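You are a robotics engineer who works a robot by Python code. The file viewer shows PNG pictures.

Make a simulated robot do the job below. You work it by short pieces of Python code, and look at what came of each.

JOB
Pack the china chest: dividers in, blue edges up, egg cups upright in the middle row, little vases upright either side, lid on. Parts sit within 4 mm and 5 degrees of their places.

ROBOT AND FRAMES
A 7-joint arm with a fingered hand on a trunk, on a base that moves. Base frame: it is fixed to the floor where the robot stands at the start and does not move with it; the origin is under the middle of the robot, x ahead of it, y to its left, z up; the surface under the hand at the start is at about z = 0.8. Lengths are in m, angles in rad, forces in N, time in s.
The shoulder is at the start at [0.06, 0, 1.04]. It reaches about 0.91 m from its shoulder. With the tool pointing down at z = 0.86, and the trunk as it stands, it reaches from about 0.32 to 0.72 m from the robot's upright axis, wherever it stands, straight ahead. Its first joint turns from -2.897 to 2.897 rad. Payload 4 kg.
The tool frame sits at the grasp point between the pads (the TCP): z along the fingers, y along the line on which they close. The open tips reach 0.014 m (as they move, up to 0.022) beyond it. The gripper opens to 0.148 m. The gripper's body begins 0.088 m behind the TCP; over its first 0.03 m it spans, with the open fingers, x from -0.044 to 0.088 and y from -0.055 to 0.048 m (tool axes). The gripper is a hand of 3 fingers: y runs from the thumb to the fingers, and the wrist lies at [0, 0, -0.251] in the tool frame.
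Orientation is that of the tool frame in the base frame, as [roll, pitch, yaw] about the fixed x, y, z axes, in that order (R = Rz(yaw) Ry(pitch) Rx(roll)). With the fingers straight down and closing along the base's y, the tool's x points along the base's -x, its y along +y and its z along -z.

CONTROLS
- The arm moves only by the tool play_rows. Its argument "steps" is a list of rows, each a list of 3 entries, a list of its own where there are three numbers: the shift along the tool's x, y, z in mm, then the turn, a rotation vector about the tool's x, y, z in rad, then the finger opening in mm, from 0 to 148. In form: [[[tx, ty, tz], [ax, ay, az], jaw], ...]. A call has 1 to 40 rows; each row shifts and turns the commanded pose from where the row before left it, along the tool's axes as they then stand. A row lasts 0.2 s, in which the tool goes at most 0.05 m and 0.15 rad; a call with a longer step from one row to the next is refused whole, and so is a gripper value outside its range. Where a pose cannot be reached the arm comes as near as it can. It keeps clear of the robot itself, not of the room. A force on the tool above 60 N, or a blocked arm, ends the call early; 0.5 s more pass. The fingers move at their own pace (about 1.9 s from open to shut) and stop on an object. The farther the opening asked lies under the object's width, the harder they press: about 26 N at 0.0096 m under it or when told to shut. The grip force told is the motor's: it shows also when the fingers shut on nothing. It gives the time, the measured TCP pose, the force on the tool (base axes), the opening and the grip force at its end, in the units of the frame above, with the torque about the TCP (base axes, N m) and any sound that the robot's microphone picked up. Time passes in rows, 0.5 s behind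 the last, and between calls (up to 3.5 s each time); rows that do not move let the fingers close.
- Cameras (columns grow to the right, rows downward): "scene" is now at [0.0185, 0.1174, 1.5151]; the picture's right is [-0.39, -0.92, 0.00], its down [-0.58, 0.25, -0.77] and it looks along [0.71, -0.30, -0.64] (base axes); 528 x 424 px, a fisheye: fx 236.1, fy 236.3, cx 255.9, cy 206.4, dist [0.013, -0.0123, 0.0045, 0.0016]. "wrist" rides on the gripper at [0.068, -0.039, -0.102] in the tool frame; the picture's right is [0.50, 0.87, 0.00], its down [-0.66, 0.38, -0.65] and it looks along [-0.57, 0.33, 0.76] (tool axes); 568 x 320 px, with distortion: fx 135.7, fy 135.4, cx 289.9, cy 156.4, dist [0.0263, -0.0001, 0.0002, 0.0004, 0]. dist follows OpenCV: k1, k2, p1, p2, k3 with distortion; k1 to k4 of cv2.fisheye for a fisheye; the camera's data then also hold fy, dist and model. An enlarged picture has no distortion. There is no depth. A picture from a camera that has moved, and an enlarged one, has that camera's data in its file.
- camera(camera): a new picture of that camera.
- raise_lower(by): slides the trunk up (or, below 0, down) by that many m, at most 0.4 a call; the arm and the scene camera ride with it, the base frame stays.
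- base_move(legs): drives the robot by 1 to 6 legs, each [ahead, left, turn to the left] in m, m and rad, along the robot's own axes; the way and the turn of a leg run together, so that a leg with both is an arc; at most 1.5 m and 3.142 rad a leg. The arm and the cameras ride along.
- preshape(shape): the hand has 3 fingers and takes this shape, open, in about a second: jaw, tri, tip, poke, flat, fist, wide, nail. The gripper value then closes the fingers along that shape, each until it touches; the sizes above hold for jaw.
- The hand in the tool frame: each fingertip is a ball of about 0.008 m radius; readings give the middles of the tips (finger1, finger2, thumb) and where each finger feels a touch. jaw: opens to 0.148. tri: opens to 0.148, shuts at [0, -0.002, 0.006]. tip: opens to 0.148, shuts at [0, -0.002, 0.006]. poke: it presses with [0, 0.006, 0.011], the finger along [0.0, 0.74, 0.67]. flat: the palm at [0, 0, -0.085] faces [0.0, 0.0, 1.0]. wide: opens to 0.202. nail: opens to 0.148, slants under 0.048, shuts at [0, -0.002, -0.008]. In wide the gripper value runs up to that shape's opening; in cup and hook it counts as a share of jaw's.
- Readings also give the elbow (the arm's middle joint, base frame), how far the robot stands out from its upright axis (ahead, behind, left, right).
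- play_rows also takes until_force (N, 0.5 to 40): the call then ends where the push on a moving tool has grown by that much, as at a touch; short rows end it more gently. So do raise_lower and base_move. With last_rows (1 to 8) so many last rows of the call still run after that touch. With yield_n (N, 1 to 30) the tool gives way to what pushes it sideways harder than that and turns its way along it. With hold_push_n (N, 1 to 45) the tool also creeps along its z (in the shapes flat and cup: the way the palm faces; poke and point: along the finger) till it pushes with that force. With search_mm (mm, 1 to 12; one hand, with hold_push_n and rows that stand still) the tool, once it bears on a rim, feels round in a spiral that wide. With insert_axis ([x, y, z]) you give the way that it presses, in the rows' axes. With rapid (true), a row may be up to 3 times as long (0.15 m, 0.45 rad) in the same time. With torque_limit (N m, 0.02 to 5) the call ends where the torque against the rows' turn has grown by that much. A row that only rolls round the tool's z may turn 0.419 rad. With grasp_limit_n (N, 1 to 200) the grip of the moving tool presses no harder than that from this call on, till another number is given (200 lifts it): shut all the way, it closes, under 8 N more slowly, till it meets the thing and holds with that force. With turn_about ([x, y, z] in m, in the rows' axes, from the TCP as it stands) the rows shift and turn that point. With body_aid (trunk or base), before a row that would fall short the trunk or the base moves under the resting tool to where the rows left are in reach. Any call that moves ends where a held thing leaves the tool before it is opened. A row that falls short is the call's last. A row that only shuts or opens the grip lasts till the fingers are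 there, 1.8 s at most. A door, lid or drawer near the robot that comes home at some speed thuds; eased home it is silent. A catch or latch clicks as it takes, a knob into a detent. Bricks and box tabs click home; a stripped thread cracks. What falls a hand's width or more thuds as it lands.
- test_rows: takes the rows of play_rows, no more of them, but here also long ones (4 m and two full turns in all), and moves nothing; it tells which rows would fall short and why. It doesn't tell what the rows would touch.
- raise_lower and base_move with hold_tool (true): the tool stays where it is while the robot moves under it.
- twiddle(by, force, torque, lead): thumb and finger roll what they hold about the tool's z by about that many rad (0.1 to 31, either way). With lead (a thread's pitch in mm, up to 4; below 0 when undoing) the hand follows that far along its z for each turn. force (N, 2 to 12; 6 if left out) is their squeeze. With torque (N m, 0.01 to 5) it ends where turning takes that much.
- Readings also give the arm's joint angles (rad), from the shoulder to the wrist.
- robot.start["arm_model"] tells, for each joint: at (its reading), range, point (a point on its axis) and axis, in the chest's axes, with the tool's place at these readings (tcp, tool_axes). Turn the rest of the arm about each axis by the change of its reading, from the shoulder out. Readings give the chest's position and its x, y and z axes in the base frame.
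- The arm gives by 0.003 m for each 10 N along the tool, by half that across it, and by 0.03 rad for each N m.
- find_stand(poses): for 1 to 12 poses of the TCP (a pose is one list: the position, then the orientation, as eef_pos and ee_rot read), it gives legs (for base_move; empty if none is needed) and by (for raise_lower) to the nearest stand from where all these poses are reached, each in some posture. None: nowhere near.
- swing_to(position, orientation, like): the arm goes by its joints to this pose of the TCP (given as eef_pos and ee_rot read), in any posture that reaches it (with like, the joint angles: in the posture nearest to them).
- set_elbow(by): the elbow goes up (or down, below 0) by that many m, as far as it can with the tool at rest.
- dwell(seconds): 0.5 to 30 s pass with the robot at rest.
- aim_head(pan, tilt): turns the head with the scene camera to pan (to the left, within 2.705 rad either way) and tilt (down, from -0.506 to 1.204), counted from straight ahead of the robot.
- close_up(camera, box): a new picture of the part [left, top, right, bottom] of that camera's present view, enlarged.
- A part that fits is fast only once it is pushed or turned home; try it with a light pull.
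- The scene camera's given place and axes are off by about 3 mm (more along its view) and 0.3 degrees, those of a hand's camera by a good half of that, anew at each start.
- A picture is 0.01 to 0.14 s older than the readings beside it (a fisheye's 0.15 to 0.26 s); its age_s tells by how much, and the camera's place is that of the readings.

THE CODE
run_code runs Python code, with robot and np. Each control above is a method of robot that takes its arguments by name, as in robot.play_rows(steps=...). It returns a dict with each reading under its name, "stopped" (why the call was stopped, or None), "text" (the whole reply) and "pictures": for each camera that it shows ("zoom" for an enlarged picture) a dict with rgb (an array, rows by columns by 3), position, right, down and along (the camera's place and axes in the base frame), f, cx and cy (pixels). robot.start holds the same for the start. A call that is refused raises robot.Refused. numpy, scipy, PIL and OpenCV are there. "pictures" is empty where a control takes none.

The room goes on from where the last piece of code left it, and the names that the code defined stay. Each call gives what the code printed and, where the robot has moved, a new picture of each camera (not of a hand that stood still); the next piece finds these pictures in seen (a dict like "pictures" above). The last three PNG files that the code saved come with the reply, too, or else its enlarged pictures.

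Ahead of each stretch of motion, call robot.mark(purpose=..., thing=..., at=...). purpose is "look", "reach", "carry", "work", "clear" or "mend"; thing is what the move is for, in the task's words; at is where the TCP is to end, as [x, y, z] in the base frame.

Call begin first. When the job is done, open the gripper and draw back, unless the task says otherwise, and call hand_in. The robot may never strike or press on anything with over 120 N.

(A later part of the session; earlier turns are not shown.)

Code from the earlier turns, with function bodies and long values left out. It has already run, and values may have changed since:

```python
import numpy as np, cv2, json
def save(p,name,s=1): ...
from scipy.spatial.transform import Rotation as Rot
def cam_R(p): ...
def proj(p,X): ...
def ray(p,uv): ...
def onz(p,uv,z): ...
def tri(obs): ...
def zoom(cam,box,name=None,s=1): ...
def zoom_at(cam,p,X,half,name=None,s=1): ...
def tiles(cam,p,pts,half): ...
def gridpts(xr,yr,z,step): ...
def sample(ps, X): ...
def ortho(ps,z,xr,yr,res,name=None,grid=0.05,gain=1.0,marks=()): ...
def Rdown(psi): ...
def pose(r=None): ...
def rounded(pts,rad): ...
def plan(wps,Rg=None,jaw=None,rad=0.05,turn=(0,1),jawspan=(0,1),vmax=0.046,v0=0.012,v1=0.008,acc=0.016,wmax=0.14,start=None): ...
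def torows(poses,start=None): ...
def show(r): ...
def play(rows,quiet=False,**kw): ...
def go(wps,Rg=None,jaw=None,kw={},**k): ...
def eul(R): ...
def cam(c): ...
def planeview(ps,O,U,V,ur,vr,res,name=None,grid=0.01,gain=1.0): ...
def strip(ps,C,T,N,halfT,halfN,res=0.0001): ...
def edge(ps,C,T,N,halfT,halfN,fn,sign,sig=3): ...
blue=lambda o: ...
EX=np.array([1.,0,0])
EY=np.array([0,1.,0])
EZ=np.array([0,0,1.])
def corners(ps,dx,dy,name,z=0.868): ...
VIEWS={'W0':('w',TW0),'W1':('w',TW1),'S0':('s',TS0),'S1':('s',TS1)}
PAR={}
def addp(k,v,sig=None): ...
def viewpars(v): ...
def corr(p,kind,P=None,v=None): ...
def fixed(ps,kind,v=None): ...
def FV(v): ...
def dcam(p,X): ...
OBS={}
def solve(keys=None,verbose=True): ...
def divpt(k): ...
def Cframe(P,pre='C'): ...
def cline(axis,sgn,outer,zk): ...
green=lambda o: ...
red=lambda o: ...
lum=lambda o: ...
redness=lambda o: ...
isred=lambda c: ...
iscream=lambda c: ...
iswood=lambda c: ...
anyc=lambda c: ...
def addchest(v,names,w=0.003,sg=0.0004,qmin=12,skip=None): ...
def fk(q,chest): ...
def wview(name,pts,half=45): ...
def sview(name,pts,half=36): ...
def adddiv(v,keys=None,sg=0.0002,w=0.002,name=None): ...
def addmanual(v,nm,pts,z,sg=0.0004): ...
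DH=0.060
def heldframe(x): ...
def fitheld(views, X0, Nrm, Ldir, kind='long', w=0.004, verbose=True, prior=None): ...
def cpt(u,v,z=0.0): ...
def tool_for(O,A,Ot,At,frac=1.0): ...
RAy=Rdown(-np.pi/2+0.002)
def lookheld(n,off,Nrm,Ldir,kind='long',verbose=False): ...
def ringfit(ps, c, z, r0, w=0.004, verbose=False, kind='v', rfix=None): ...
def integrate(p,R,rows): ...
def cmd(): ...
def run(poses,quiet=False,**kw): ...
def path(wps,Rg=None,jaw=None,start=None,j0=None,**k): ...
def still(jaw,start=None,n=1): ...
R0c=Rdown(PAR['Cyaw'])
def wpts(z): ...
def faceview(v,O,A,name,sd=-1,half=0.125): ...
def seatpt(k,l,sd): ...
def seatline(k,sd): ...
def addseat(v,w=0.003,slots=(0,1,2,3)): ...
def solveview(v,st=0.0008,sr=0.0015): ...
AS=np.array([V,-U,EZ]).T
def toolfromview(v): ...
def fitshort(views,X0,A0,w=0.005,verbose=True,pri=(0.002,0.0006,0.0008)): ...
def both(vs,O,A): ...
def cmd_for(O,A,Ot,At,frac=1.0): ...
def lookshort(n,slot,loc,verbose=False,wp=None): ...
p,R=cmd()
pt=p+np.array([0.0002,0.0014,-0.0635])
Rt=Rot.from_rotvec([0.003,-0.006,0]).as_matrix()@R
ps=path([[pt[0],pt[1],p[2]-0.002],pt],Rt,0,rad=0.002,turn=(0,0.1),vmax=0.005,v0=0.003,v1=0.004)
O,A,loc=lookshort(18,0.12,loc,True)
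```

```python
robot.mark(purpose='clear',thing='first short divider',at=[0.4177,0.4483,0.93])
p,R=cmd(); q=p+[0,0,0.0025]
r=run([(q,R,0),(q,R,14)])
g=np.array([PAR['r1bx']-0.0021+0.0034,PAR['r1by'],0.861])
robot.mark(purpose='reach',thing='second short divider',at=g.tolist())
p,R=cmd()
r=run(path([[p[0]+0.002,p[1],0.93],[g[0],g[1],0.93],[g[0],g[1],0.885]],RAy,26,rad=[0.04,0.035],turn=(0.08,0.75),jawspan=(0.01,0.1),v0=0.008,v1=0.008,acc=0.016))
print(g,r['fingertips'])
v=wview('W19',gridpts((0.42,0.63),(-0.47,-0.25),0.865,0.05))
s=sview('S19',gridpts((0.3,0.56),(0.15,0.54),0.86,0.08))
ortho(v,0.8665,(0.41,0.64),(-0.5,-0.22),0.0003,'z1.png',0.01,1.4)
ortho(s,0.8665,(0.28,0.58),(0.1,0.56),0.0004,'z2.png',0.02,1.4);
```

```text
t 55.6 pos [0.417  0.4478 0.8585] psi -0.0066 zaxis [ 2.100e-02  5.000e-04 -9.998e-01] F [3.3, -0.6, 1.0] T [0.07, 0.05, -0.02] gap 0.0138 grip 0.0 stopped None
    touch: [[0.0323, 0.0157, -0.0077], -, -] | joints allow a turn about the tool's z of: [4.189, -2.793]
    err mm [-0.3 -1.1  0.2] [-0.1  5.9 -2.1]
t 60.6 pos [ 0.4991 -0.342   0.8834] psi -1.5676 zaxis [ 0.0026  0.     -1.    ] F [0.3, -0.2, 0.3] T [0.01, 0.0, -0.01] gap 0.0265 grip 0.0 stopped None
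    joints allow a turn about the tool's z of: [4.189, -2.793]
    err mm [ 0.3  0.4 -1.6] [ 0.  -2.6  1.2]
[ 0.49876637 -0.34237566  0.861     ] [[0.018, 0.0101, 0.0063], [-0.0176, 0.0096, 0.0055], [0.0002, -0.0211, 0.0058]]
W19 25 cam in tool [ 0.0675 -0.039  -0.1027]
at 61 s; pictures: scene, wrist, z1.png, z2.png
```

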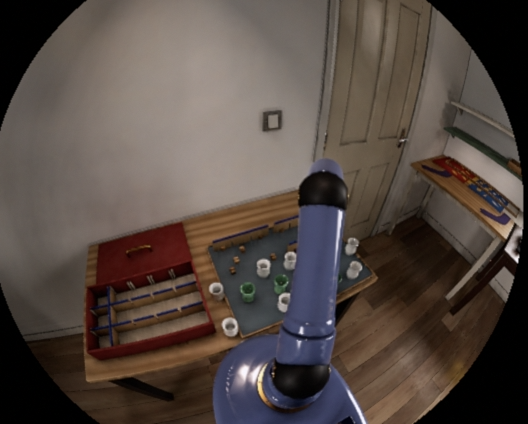

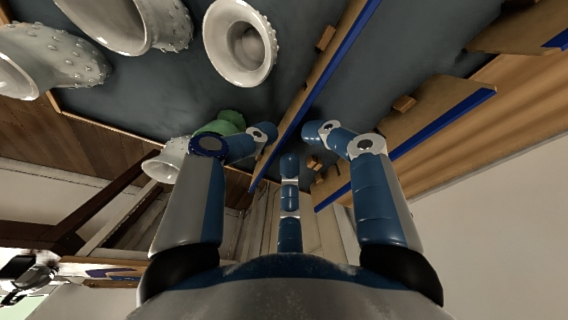

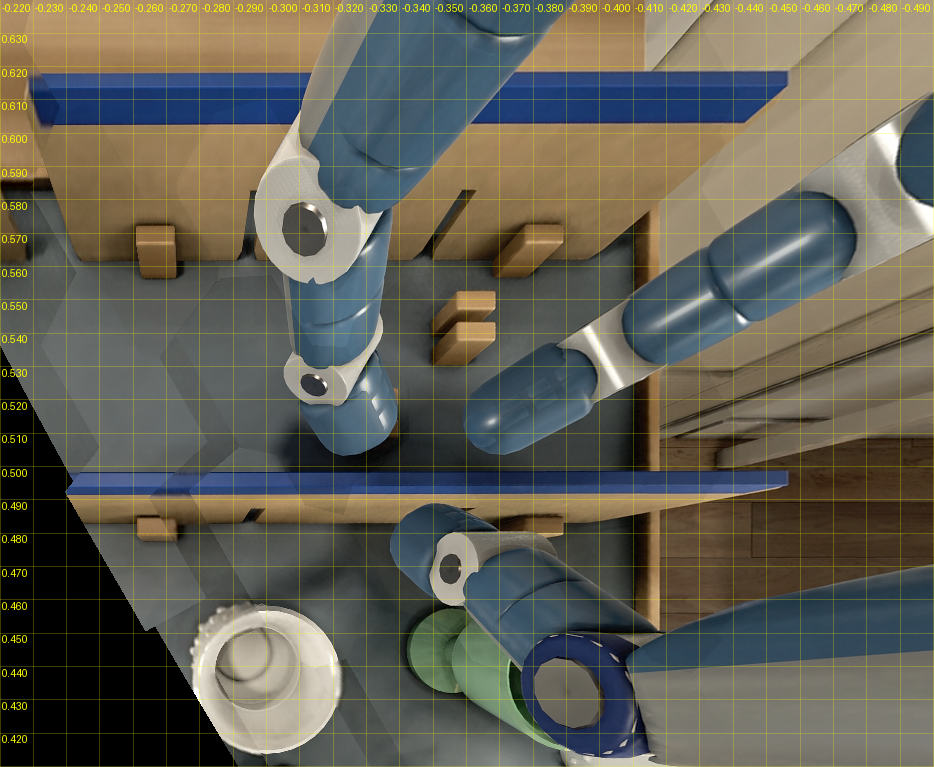

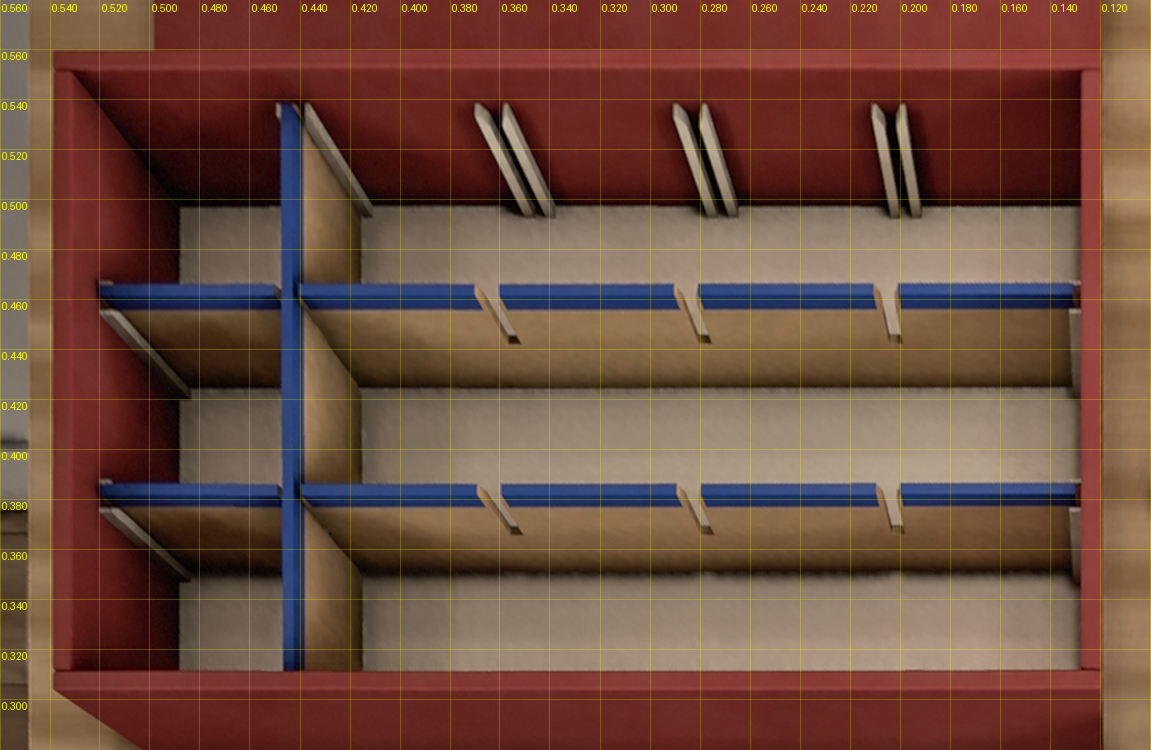

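```python
p,R=cmd()
ps=path([[p[0]+0.0003,p[1],0.8618]],RAy,26,v0=0.01,v1=0.006)
r=run(ps+still(0,ps[-1][:2]))
print(r['fingertips'])
def grasp_loc(n,key):
    v=wview('W%d'%n,wpts(0)+gridpts((0.5,0.62),(-0.46,0.03),0.866,0.12)[:0])
    pv,Rv=toolfromview('W%d'%n)
    O=np.array([PAR[key+'x']-0.0021,PAR[key+'y'],0.8664]); A=np.array([EX,EY,EZ]).T
    print('in tool',np.round(Rv.T@(O-pv),4))
    return (Rv.T@(O-pv),Rv.T@A)
loc=grasp_loc(20,'r1b')
assert r['gripper_force']>15
def carry_short(slot,loc,name):
    # tool x = -X, tool y = +Y at the chest
    t=cpt(loc[0][0],slot+0.0026)
    robot.mark(purpose='carry',thing=name,at=[t[0],t[1],0.86])
    p,R=cmd()
    return run(path([[p[0],p[1],0.962],[t[0]+0.006,t[1]-0.04,0.962],[t[0],t[1],0.954],[t[0],t[1],0.9405]],R0c,0,rad=[0.028,0.03,0.01],turn=(0.12,0.9),v0=0.008,acc=0.012))
r=carry_short(0.04,loc,'second short divider')
loc=(np.array([loc[0][0],-0.0026,loc[0][2]-0.0005]),loc[1])
O,A,loc=lookshort(21,0.04,loc,True)
```

```text
t 62.8 pos [ 0.4975 -0.343   0.8607] psi -1.5676 zaxis [ 0.0026  0.     -1.    ] F [0.1, -0.2, -0.2] T [-0.03, -0.01, -0.01] gap 0.0045 grip 26.4 stopped None
    touch: [[0.0036, 0.0011, 0.0058], [-0.005, 0.0015, 0.0047], [-0.0002, -0.0057, 0.0056]] | joints allow a turn about the tool's z of: [4.189, -2.793]
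    err mm [-1.6 -0.7 -1.1] [ 0.  -2.6  1.2]
[[0.0047, 0.0048, 0.0065], [-0.0066, 0.0053, 0.0049], [-0.0001, -0.0112, 0.0063]]
W20 15 cam in tool [ 0.0676 -0.0391 -0.1024]
in tool [ 0.001  -0.0021 -0.0049]
t 67.7 pos [0.4251 0.3676 0.9421] psi -0.0016 zaxis [-2.e-03  6.e-04 -1.e+00] F [-0.1, -0.1, 0.5] T [0.06, -0.01, 0.0] gap 0.0049 grip 25.7 stopped None
    touch: [-, -, [0.0, -0.0034, 0.0049]] | joints allow a turn about the tool's z of: [4.363, -2.793]
    err mm [ 0.2 -0.5  1.6] [ 0.6  2.  -3.1]
W21 44 cam in tool [ 0.067 -0.037 -0.102]
W21 {'farfloor': [1.7, 1.7, 2.1, 2.3, 2.4], 'farin': [2.0, 2.0, 2.0, 2.3], 'leftout': [1.0], 'leftin': [1.1, 0.7, 1.3, 1.0, 1.4]}
W21 n 22 bad 0 corr [ 0.1 -1.5 -1.1  1.4  2.4 -1.9]
W21 {'t': [0.0, 0.1, 0.1, 0.1, 0.1, 0.2, 0.1, 0.2, 0.2, 0.2, 0.2, 0.4], 'b': [0.0, 0.0, -0.0, -0.0, 0.1, 0.0, 0.1, 0.1, 0.1, 0.1, 0.1, 0.1, 0.3], 'e': [0.1, 0.1, 0.2, 0.1, 0.2, 0.1, 0.2, 0.2], 'end': [-0.1, -0.2], 'slot': [0.1, -0.0, 0.1, -0.0, 0.1, -0.0, 0.7, 1.1], 'slottop': [-0.1, -1.0]}
S21 {'t': [-0.4, 0.6, -0.4, -0.3, -0.2, -0.3, -0.3, -0.4, -0.4], 'b': [-0.4, -0.4, -0.5, -0.5, -0.5, -0.5, -0.5, -0.5, -0.5, -0.5], 'e': [0.3, -0.3, 0.3, 0.3, 0.3, -0.3, 0.3, 0.4, 0.2], 'end': [-0.6, -0.2, -0.6, -0.1], 'slot': [0.2, 0.1, 0.3, 0.2, 0.1, 0.1], 'slottop': [-0.5]}
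prior [-8.000e-01  4.070e+01  9.475e+02] top [8.000e-01 4.090e+01 9.489e+02] rot [ 0.0049 -0.0106 -0.0282] bottom near [-112.6   44.4  887.7] far [115.4  37.9 890.1]
at 68 s; pictures: scene, wrist, z1.png
```

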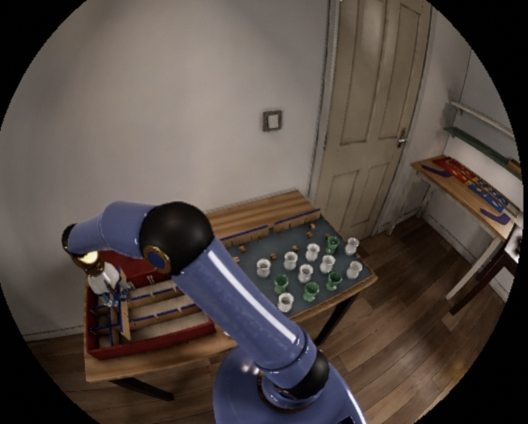

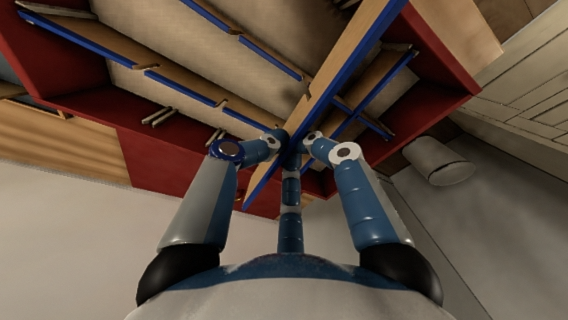

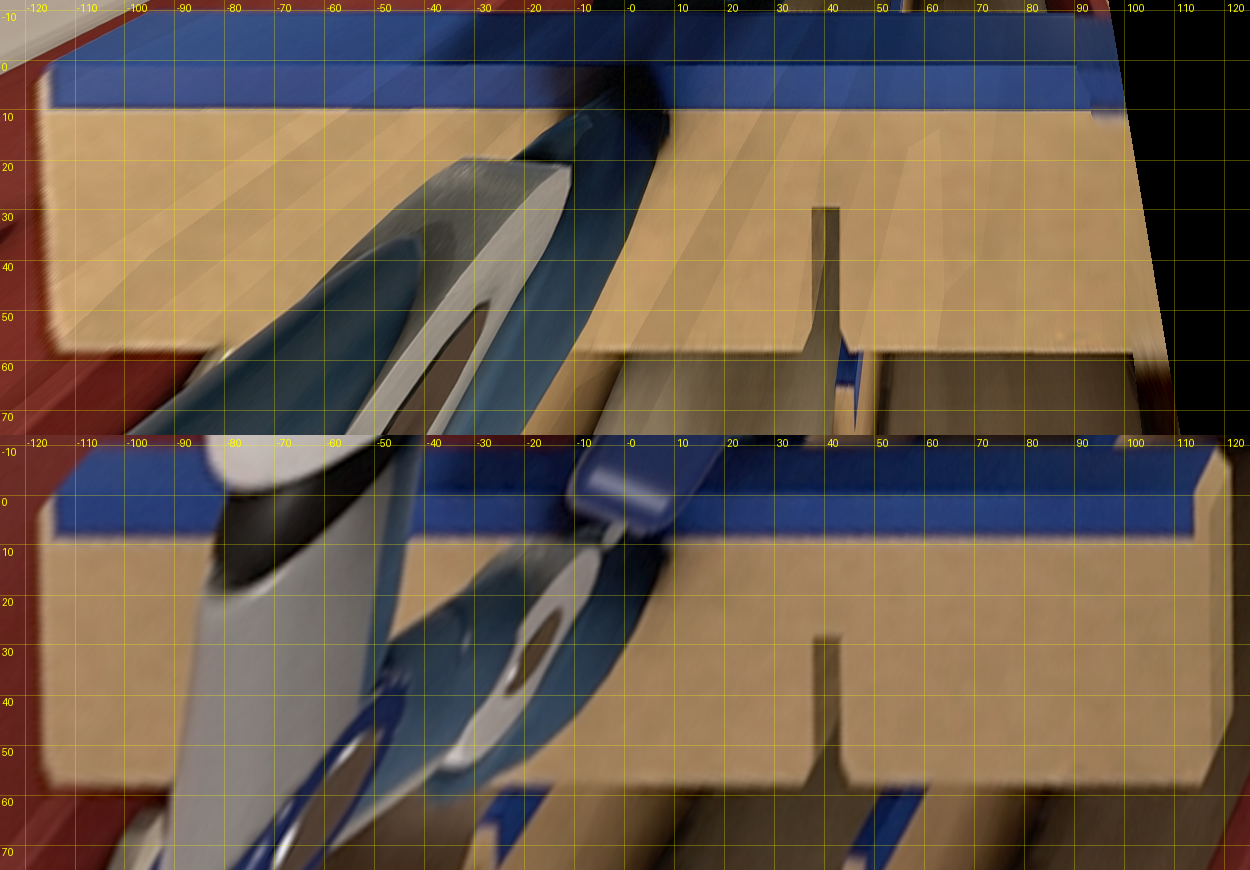

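```python
def align_lower(O,A,slot,zb=0.868,du=-0.0002,dv=-0.0004):
    pt,Rt=cmd_for(O,A,cpt(du,slot+dv,zb+DH),AS,0.95)
    p,R=cmd(); ps=[]
    for f in (0.3,0.75,1):
        Rk=Rot.from_rotvec(Rot.from_matrix(Rt@R.T).as_rotvec()*f).as_matrix()@R
        ps.append((np.r_[(p+(pt-p)*f)[:2],p[2]-0.003*f],Rk,0))
    ps+=path([pt],Rt,0,start=ps[-1][:2],vmax=0.005,v0=0.005,v1=0.003)
    return run(ps,until_force=8)
r=align_lower(O,A,0.04)
O,A,loc=lookshort(22,0.04,loc,True)
```

```text
t 69.6 pos [0.4239 0.3644 0.918 ] psi 0.0257 zaxis [-0.0149 -0.005  -0.9999] F [0.9, 0.5, -0.5] T [0.01, -0.04, -0.01] gap 0.0049 grip 26.5 stopped None
    touch: [-, -, [0.0, -0.004, 0.0052]] | joints allow a turn about the tool's z of: [4.538, -2.793]
    err mm [ 0.1 -2.3 -1.8] [-0.3  4.6 -2.2]
W22 44 cam in tool [ 0.0678 -0.0376 -0.1029]
W22 {'farfloor': [1.8, 1.8, 2.0, 2.0], 'farin': [1.6, 1.8, 1.8, 1.9, 2.1, 2.1, 2.1], 'leftout': [-0.3, -0.5], 'leftin': [-0.3, -0.8, -0.5, -0.3, -0.1]}
W22 n 25 bad 0 corr [ 0.4 -1.2 -1.6  1.1  2.8 -1. ]
W22 {'t': [-0.0, 0.0, 0.0, 0.1, 0.1, 0.1, 0.1, 0.3, 0.2, 0.3, 0.3, 0.5], 'b': [-0.1, -0.0, -0.0, 0.0, -0.0, -0.0, 0.2, 0.1, 0.1, 0.1, 0.1, 0.2, 0.4], 'e': [0.1, 0.3, 0.1, 0.2, 0.2, 0.2, 0.3, 0.3], 'end': [-0.1, -0.1], 'slot': [0.1, -0.1, 0.1, -0.1, 0.1, -0.1, 0.9, 1.0], 'slottop': [0.0]}
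S22 {'t': [-1.1, -1.1, -1.0, -1.0, -1.1, -1.1, -1.1, -1.2], 'b': [], 'e': [-0.0, -0.2, -0.4, -0.4, -0.2, -0.5, -0.7], 'end': [-1.2, 0.2, -0.1], 'slot': [0.1, 0.0, 0.2, 0.0, 0.2, 0.0], 'slottop': [-1.2]}
prior [ -1.1  37.5 926.6] top [ -1.1  37.3 927.2] rot [ 0.0032  0.0059 -0.0006] bottom near [-115.6   37.5  867.9] far [112.6  37.4 866.5]
at 70 s; pictures: scene, wrist, z1.png
```

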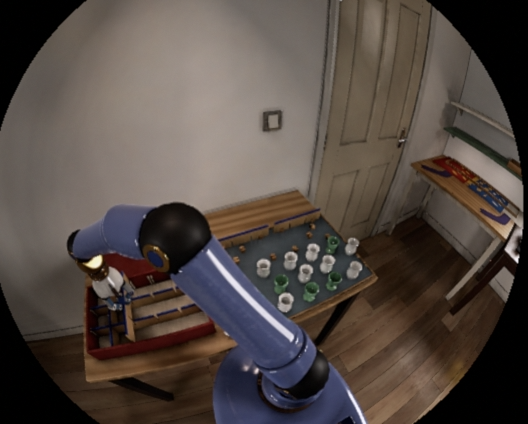

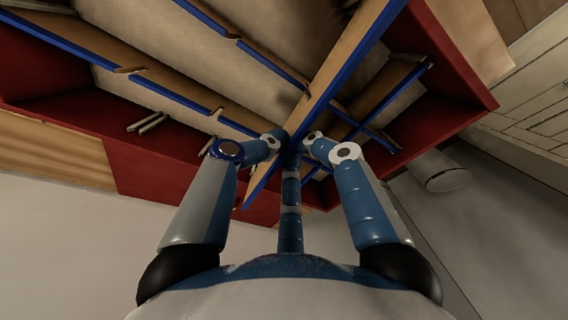

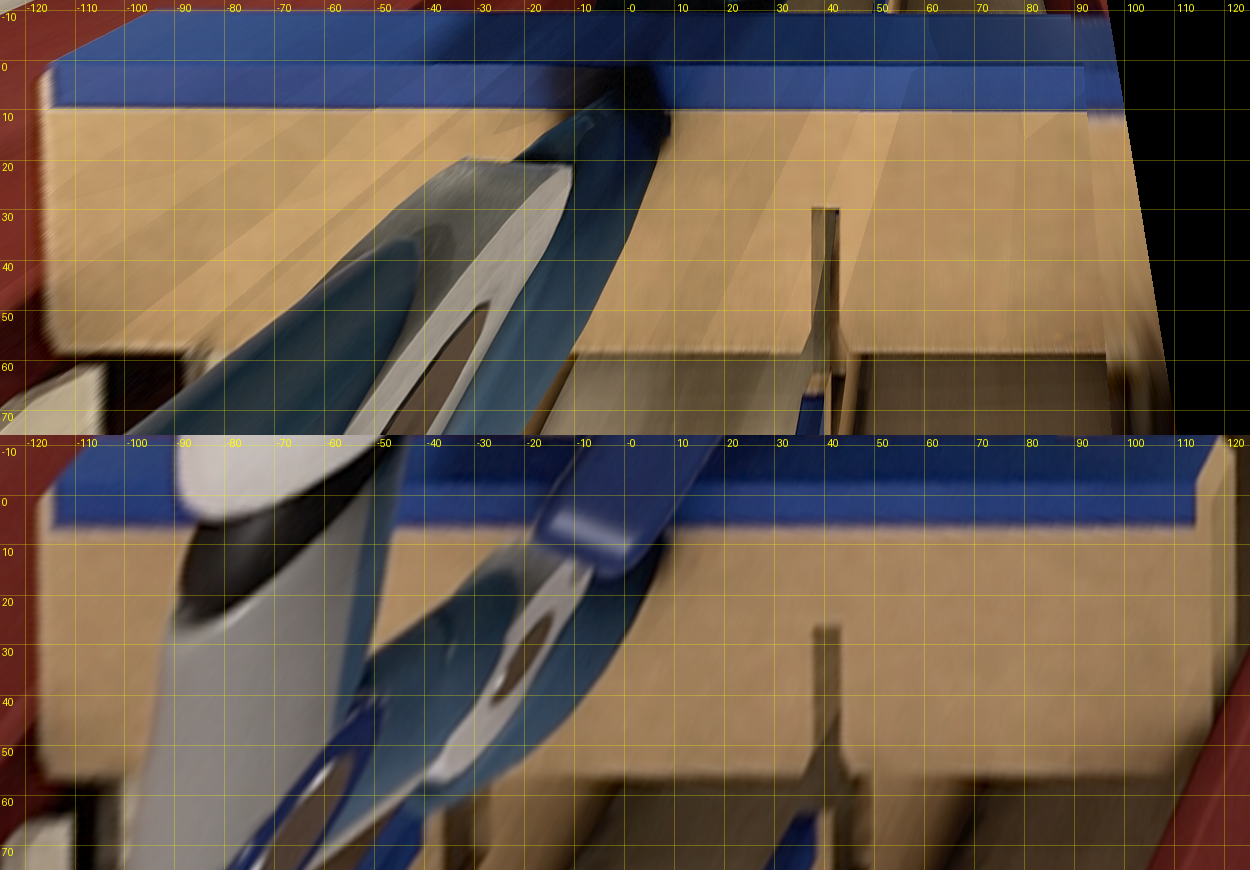

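```python
print(addseat('S19',slots=(1,2,3)))
p,R=cmd()
pt=p+np.array([0.0009,0.0016,-0.063])
robot.mark(purpose='work',thing='second short divider',at=pt.tolist())
ps=[(np.r_[pt[:2],p[2]],R,0)]
ps+=path([pt],R,0,start=ps[-1][:2],vmax=0.005,v0=0.003,v1=0.004)
r=run(ps,until_force=12)
DONE=[0,1]
O,A,loc=lookshort(23,0.04,loc,True)
ortho(FV('S23'),0.866,(0.28,0.58),(0.2,0.56),0.0004,'z2.png',0.02,1.4);
```

```text
[('LF', 1, 1, 0.7, -0.1), ('LF', 1, -1, 0.4, -0.2), ('LF', 2, 1, 0.4, 0.2), ('LF', 2, -1, 0.2, -0.1), ('LF', 3, 1, 0.2, 0.1), ('LF', 3, -1, 0.5, 0.1), ('LN', 1, 1, 1.0, 0.6), ('LN', 1, -1, 1.1, 0.5), ('LN', 2, 1, 1.1, 0.8), ('LN', 2, -1, 1.1, 0.6), ('LN', 3, 1, 1.1, 0.9), ('LN', 3, -1, 1.0, 0.8)]
t 72.7 pos [0.4242 0.3672 0.8588] psi 0.0266 zaxis [-0.0119 -0.0039 -0.9999] F [1.1, -1.0, 7.2] T [-0.02, 0.0, 0.02] gap 0.0049 grip 26.1 stopped None
    touch: [-, -, [-0.0002, -0.004, 0.0044]] | joints allow a turn about the tool's z of: [4.538, -2.793]
    err mm [-0.5 -0.7  2.3] [ 0.8  0.9 -0.9]
W23 43 cam in tool [ 0.0674 -0.0378 -0.1021]
W23 {'farfloor': [2.0, 1.9, 2.3, 2.3, 2.2], 'farin': [1.9, 1.7, 1.9], 'leftout': [1.1, 0.6, 0.6, -0.1], 'leftin': [-0.2]}
W23 n 17 bad 0 corr [ 0.5 -1.2 -1.   0.6  0.7 -0.1]
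W23 {'t': [0.0, 0.0, -0.0, -0.0, 0.1, 0.1, 0.1, 0.1, 0.1, 0.1, 0.1, 0.3], 'b': [0.1, 0.1, 0.1, 0.1, 0.1, 0.1, 0.1, 0.0, 0.0, 0.1, 0.1, 0.2], 'e': [0.0, 0.2, 0.4, -0.0, 0.1], 'end': [-0.0, -0.1], 'slot': [0.2, 0.1, 0.1, 0.8], 'slottop': []}
S23 {'t': [-0.7, -0.1, -0.4, -0.6, -0.3, -0.2, -0.2, -0.3, -0.2, -0.1], 'b': [-0.4, -0.1, -0.4, -0.3, -0.3, -0.2, -0.2, -0.2, -0.2], 'e': [0.1, 0.3, 0.2, -0.2], 'end': [-0.6, -1.2, 0.0], 'slot': [0.0, 1.1, -0.2, -0.2], 'slottop': [-0.3]}
prior [-1.000e-01  3.990e+01  8.666e+02] top [1.000e-01 3.980e+01 8.673e+02] rot [0.0051 0.0126 0.0042] bottom near [-114.7   39.6  808.8] far [113.4  40.6 805.9]
at 73 s; pictures: scene, wrist, z1.png, z2.png
```

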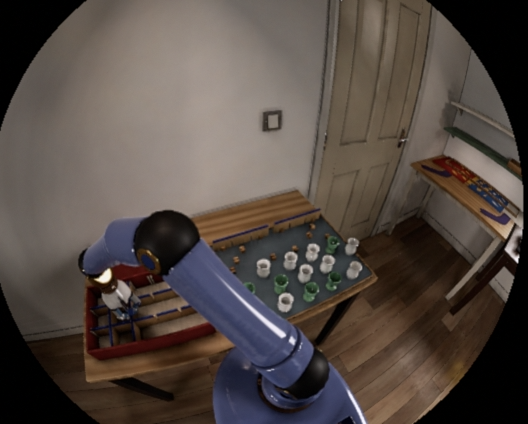

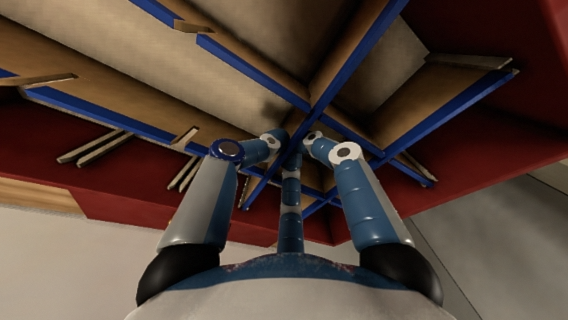

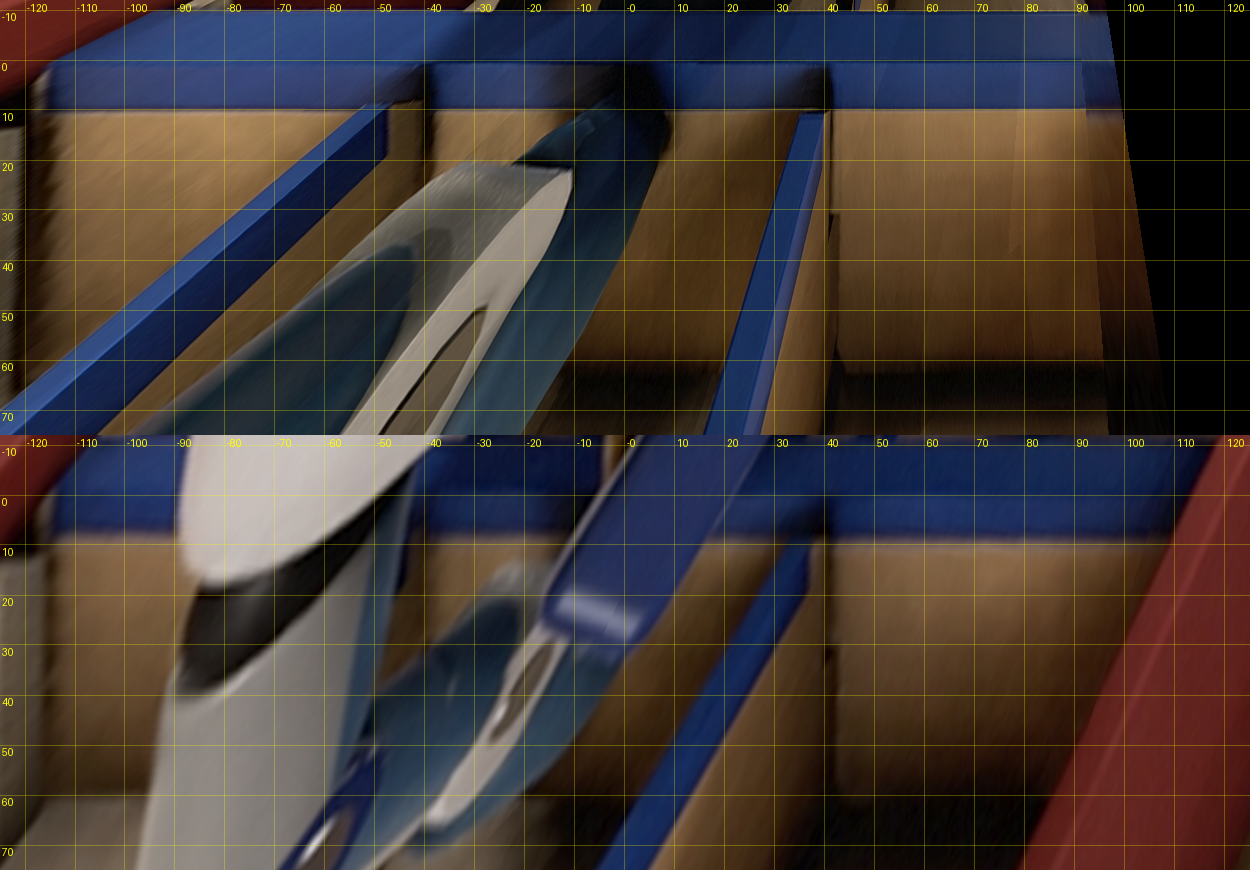

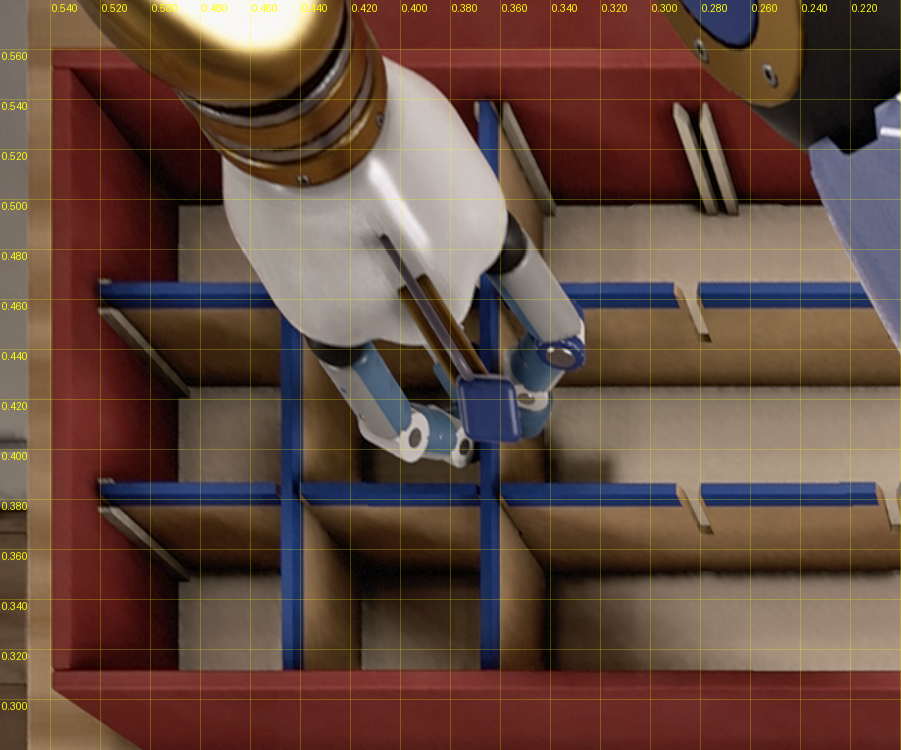

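```python
robot.mark(purpose='clear',thing='second short divider',at=[0.4242,0.3672,0.93])
p,R=cmd(); q=p+[0,0,0.002]
r=run([(q,R,0),(q,R,17)])
g=np.array([PAR['r4ax']-0.0021+0.003,PAR['r4ay'],0.861])
robot.mark(purpose='reach',thing='third short divider',at=g.tolist())
p,R=cmd()
r=run(path([[p[0],p[1],0.93],[g[0],g[1],0.93],g],RAy,34,rad=[0.04,0.04],turn=(0.08,0.8),jawspan=(0.03,0.2),v0=0.008,v1=0.006,acc=0.016))
print(g,r['fingertips'])
s=sview('S24',gridpts((0.3,0.56),(0.15,0.54),0.86,0.08))
addchest('S24',['farfloor','nearin','leftout','farin','nearbot','leftin'],0.003); print(addseat('S24',slots=(2,3)))
addchest('S19',['farfloor','nearin','leftout','farin','nearbot','leftin'],0.003)
print(VIEWS['S24'][1][0]['position'],VIEWS['S4'][1][0]['position'],r['chest position'])
zoom('wrist',[190,70,390,183],'z2.png',2);
```

```text
t 74.2 pos [0.4237 0.3676 0.8582] psi 0.0246 zaxis [-0.0139 -0.0039 -0.9999] F [-0.3, 0.5, -0.5] T [-0.02, -0.01, -0.01] gap 0.0172 grip 0.1 stopped None
    joints allow a turn about the tool's z of: [4.538, -2.793]
    err mm [-1.  -0.3 -0.3] [ 0.8  2.9 -2.9]
t 78.4 pos [ 0.618  -0.085   0.8602] psi -1.5686 zaxis [ 6.e-04 -1.e-03 -1.e+00] F [-0.3, 0.0, -0.5] T [0.01, -0.03, 0.02] gap 0.0344 grip 0.0 stopped None
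    joints allow a turn about the tool's z of: [3.665, -3.316]
    err mm [ 0.2  1.3 -0.8] [-1.  -0.6  0.2]
[ 0.61784786 -0.08629745  0.861     ] [[0.0215, 0.0132, 0.006], [-0.0215, 0.0118, 0.0064], [-0.0001, -0.0247, 0.0061]]
S24 {'farfloor': [0.2, 0.2, 0.2, 0.3, 0.5, 0.5], 'nearin': [0.6, 0.6, 0.6, 0.7, 0.5, 0.6, 0.7], 'leftout': [0.4, 0.4, 0.2, 0.1, -0.0, -0.1, -0.1, -0.2], 'farin': [0.1, 0.2, 0.1, 0.5, 0.3, 0.6, 0.6, 0.8, 0.8, 0.4], 'nearbot': [0.5, 0.6, 0.8, 0.9, 0.6], 'leftin': [0.1, 0.1, -0.7]}
[('LF', 2, 1, 0.4, 0.2), ('LF', 2, -1, 0.2, -0.1), ('LF', 3, 1, 0.2, 0.2), ('LF', 3, -1, 0.5, 0.1), ('LN', 2, 1, 1.2, 1.1), ('LN', 2, -1, 1.2, 0.9), ('LN', 3, 1, 1.2, 1.3), ('LN', 3, -1, 1.1, 1.2)]
S19 {'farfloor': [0.1, 0.1, 0.2, 0.2, 0.4, 0.5, 0.7], 'nearin': [0.5, 0.5, 0.5, 0.6, 0.4, 0.4, 0.5, 0.6], 'leftout': [0.3, 0.3, 0.2, 0.1, -0.1, -0.1, -0.2, -0.2], 'farin': [0.0, 0.1, 0.0, 0.4, 0.3, 0.6, 0.5, 0.7, 0.7, 0.4], 'nearbot': [0.3, 0.5, 0.8, 0.8, 0.5], 'leftin': [0.0, 0.0, -0.8]}
[0.0187 0.1174 1.5158] [0.0186 0.1175 1.5152] [0.0006, -0.0002, 1.0407]
at 78 s; pictures: scene, wrist, z2.png
```

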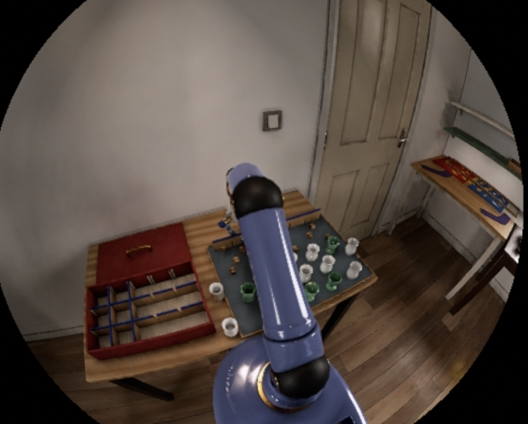

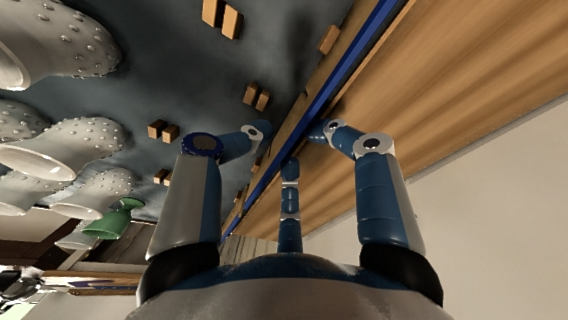

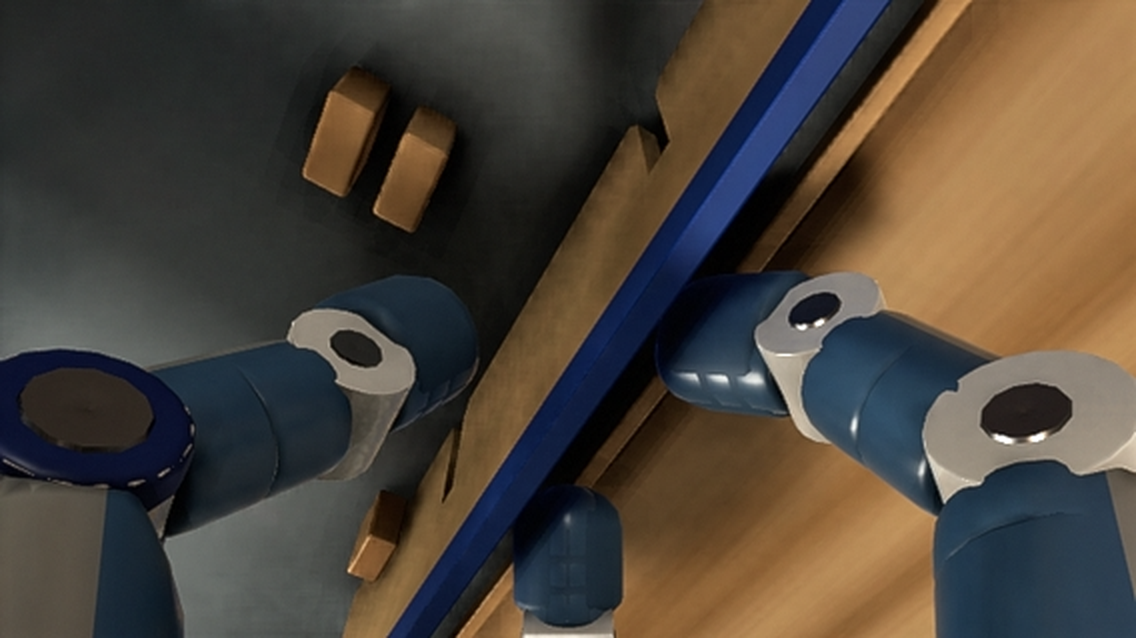

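```python
for k in [k for k in OBS if k[1] in ('LN','LF') and k[0]!='S24']: del OBS[k]
PAR['LNv']=-0.0003; PAR['LNu']=-0.0397; PAR['LFv']=0.0002; PAR['LFu']=0.04
r=run(still(0)); print(r['fingertips'])
loc=grasp_loc(25,'r4a')
assert r['gripper_force']>15
r=carry_short(-0.04,loc,'third short divider')
loc=(np.array([loc[0][0],-0.0026,loc[0][2]-0.0005]),loc[1])
O,A,loc=lookshort(26,-0.04,loc,True)
```

```text
t 80.1 pos [ 0.6168 -0.084   0.8613] psi -1.5686 zaxis [ 6.e-04 -1.e-03 -1.e+00] F [-0.3, 0.4, 1.0] T [0.02, 0.02, 0.0] gap 0.0025 grip 22.6 stopped None
    mean force: [-0.03, -0.06, 0.34] | touch: [[0.0056, 0.0008, 0.0071], [-0.0057, 0.0004, 0.0058], [-0.0006, -0.0062, 0.0071]] | joints allow a turn about the tool's z of: [3.665, -3.316]
    err mm [-1.1  2.1  0.4] [-0.8 -0.5  0.2]
[[0.0071, 0.0044, 0.0073], [-0.0078, 0.0048, 0.0059], [-0.0005, -0.0126, 0.0065]]
W25 15 cam in tool [ 0.0682 -0.0378 -0.1019]
in tool [-0.0027 -0.0034 -0.005 ]
t 84.3 pos [0.4211 0.2869 0.9428] psi 0.0046 zaxis [-0.003   0.0026 -1.    ] F [0.3, -0.6, -0.9] T [0.01, 0.0, 0.0] gap 0.0027 grip 25.3 stopped None
    touch: [-, -, [0.0, -0.0047, 0.0064]] | joints allow a turn about the tool's z of: [4.712, -2.967]
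    err mm [-0.2 -1.1  2.3] [2.6 3.  3.1]
W26 44 cam in tool [ 0.0674 -0.0396 -0.1005]
W26 {'farfloor': [0.7, 0.8], 'farin': [0.0, 0.5, 1.0, 1.3, 1.5, 1.7], 'leftout': [0.1, 0.0, 0.2], 'leftin': [0.2]}
W26 n 17 bad 0 corr [ 0.3 -0.4 -1.1  1.4 -0.  -1.1]
W26 {'t': [0.0, 0.0, 0.0, 0.0, 0.0, 0.1, 0.1, 0.1, 0.1, 0.1, 0.1, 0.1, 0.3], 'b': [-0.1, -0.0, -0.0, -0.0, 0.0, 0.0, 0.1, 0.1, 0.1, 0.1, 0.1, 0.2, 0.3], 'e': [-0.0, -0.1, -0.6, 0.5, 0.3, 0.2, 0.3, 0.3, 0.2, 0.4], 'end': [-0.0, -0.1], 'slot': [0.0, -0.2, 0.1, -0.1, 0.1, -0.0, 0.9], 'slottop': [-0.0, -0.4]}
S26 {'t': [-0.1, -1.3, -1.3, -1.3, -1.3, -1.1, -1.2], 'b': [], 'e': [-0.7, -0.5, -0.5, -0.7], 'end': [], 'slot': [-0.0, -0.0, 0.1, 0.0, 0.2, 0.1], 'slottop': [-1.1, 1.2]}
prior [-6.000e-01 -4.210e+01  9.477e+02] top [ -1.3 -42.  947.5] rot [ 0.0084 -0.0007  0.0007] bottom near [-115.3  -41.6  887.5] far [112.8 -41.5 887.6]
at 84 s; pictures: scene, wrist, z1.png
```

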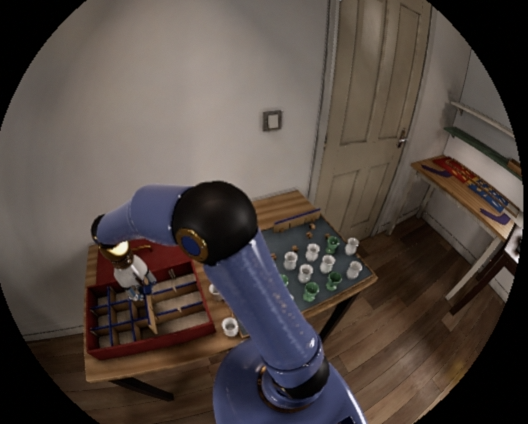

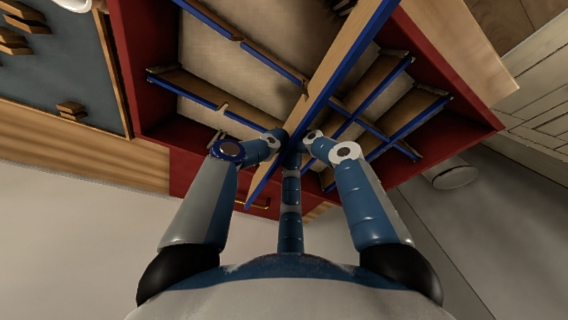

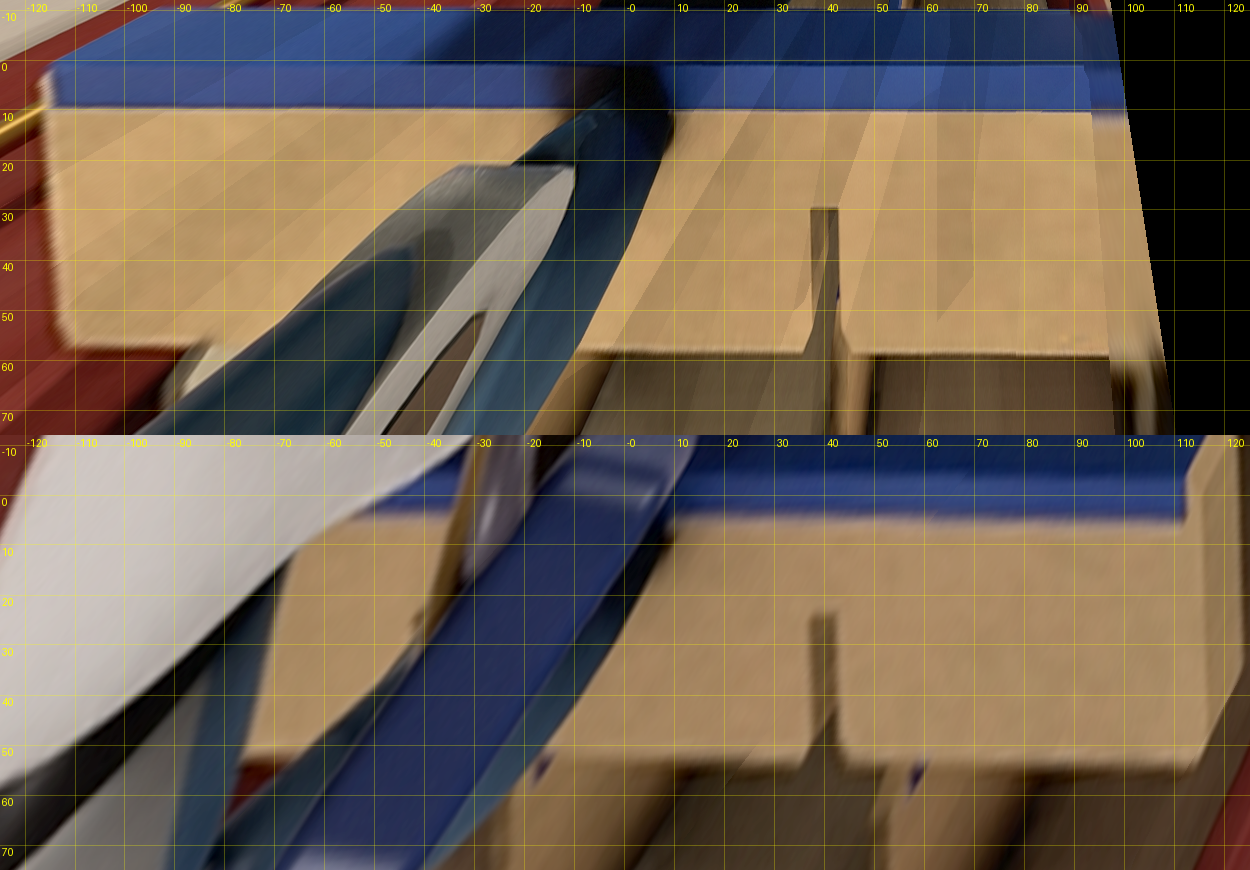

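```python
AS0=AS.copy(); AS=Rot.from_rotvec([0.005,0.007,0.002]).as_matrix()@AS0
r=align_lower(O,A,-0.04,du=-0.0004,dv=-0.0007)
O,A,loc=lookshort(27,-0.04,loc,True)
```

```text
t 86.2 pos [0.4225 0.2862 0.9231] psi 0.0026 zaxis [-0.005  -0.0056 -1.    ] F [0.0, 0.2, -0.2] T [-0.01, 0.01, -0.01] gap 0.0027 grip 26.2 stopped None
    touch: [-, -, [-0.0001, -0.0044, 0.006]] | joints allow a turn about the tool's z of: [4.712, -2.967]
    err mm [ 0.4 -3.   1.8] [-2.7 -2.8 -0.6]
W27 44 cam in tool [ 0.0679 -0.0378 -0.102 ]
W27 {'farfloor': [0.7], 'farin': [0.2, 0.5, 0.7, 0.4, 0.3, -1.0], 'leftout': [], 'leftin': []}
W27 n 12 bad 0 corr [ 1.  -0.1 -1.   0.1  0.3  0.6]
W27 {'t': [0.1, 0.1, 0.1, 0.1, 0.0, 0.1, 0.1, 0.0, -0.0, -0.0, -0.0, 0.1], 'b': [0.1, 0.1, 0.1, 0.0, 0.1, 0.0, 0.1, -0.0, -0.0, -0.0, -0.0, -0.1, 0.1], 'e': [0.1, -0.2, -0.5, 0.4, 0.3, 0.3, 0.2, 0.2, 0.2], 'end': [-0.1, -0.3], 'slot': [0.1, -0.1, 0.2, -0.1, 0.2, -0.0, 0.7], 'slottop': [-0.1, -0.3]}
S27 {'t': [-0.1, -0.1, -0.1, 0.1, 0.0], 'b': [-0.1, -0.2, -0.2, -0.1, -0.1, -0.1, -0.1, -0.0], 'e': [-0.0, -0.4, 0.6, 0.6, 0.5, 0.7, 0.6, 0.7, 0.3], 'end': [-0.4, -0.2], 'slot': [0.2, 0.2, 0.3, 0.2, 0.3, 0.3, -0.5, 0.2], 'slottop': [-0.2, -0.3]}
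prior [-5.000e-01 -4.000e+01  9.294e+02] top [-5.00e-01 -4.03e+01  9.30e+02] rot [0.0046 0.0084 0.0033] bottom near [-115.1  -40.5  870.9] far [113.1 -39.7 869. ]
at 86 s; pictures: scene, wrist, z1.png
```

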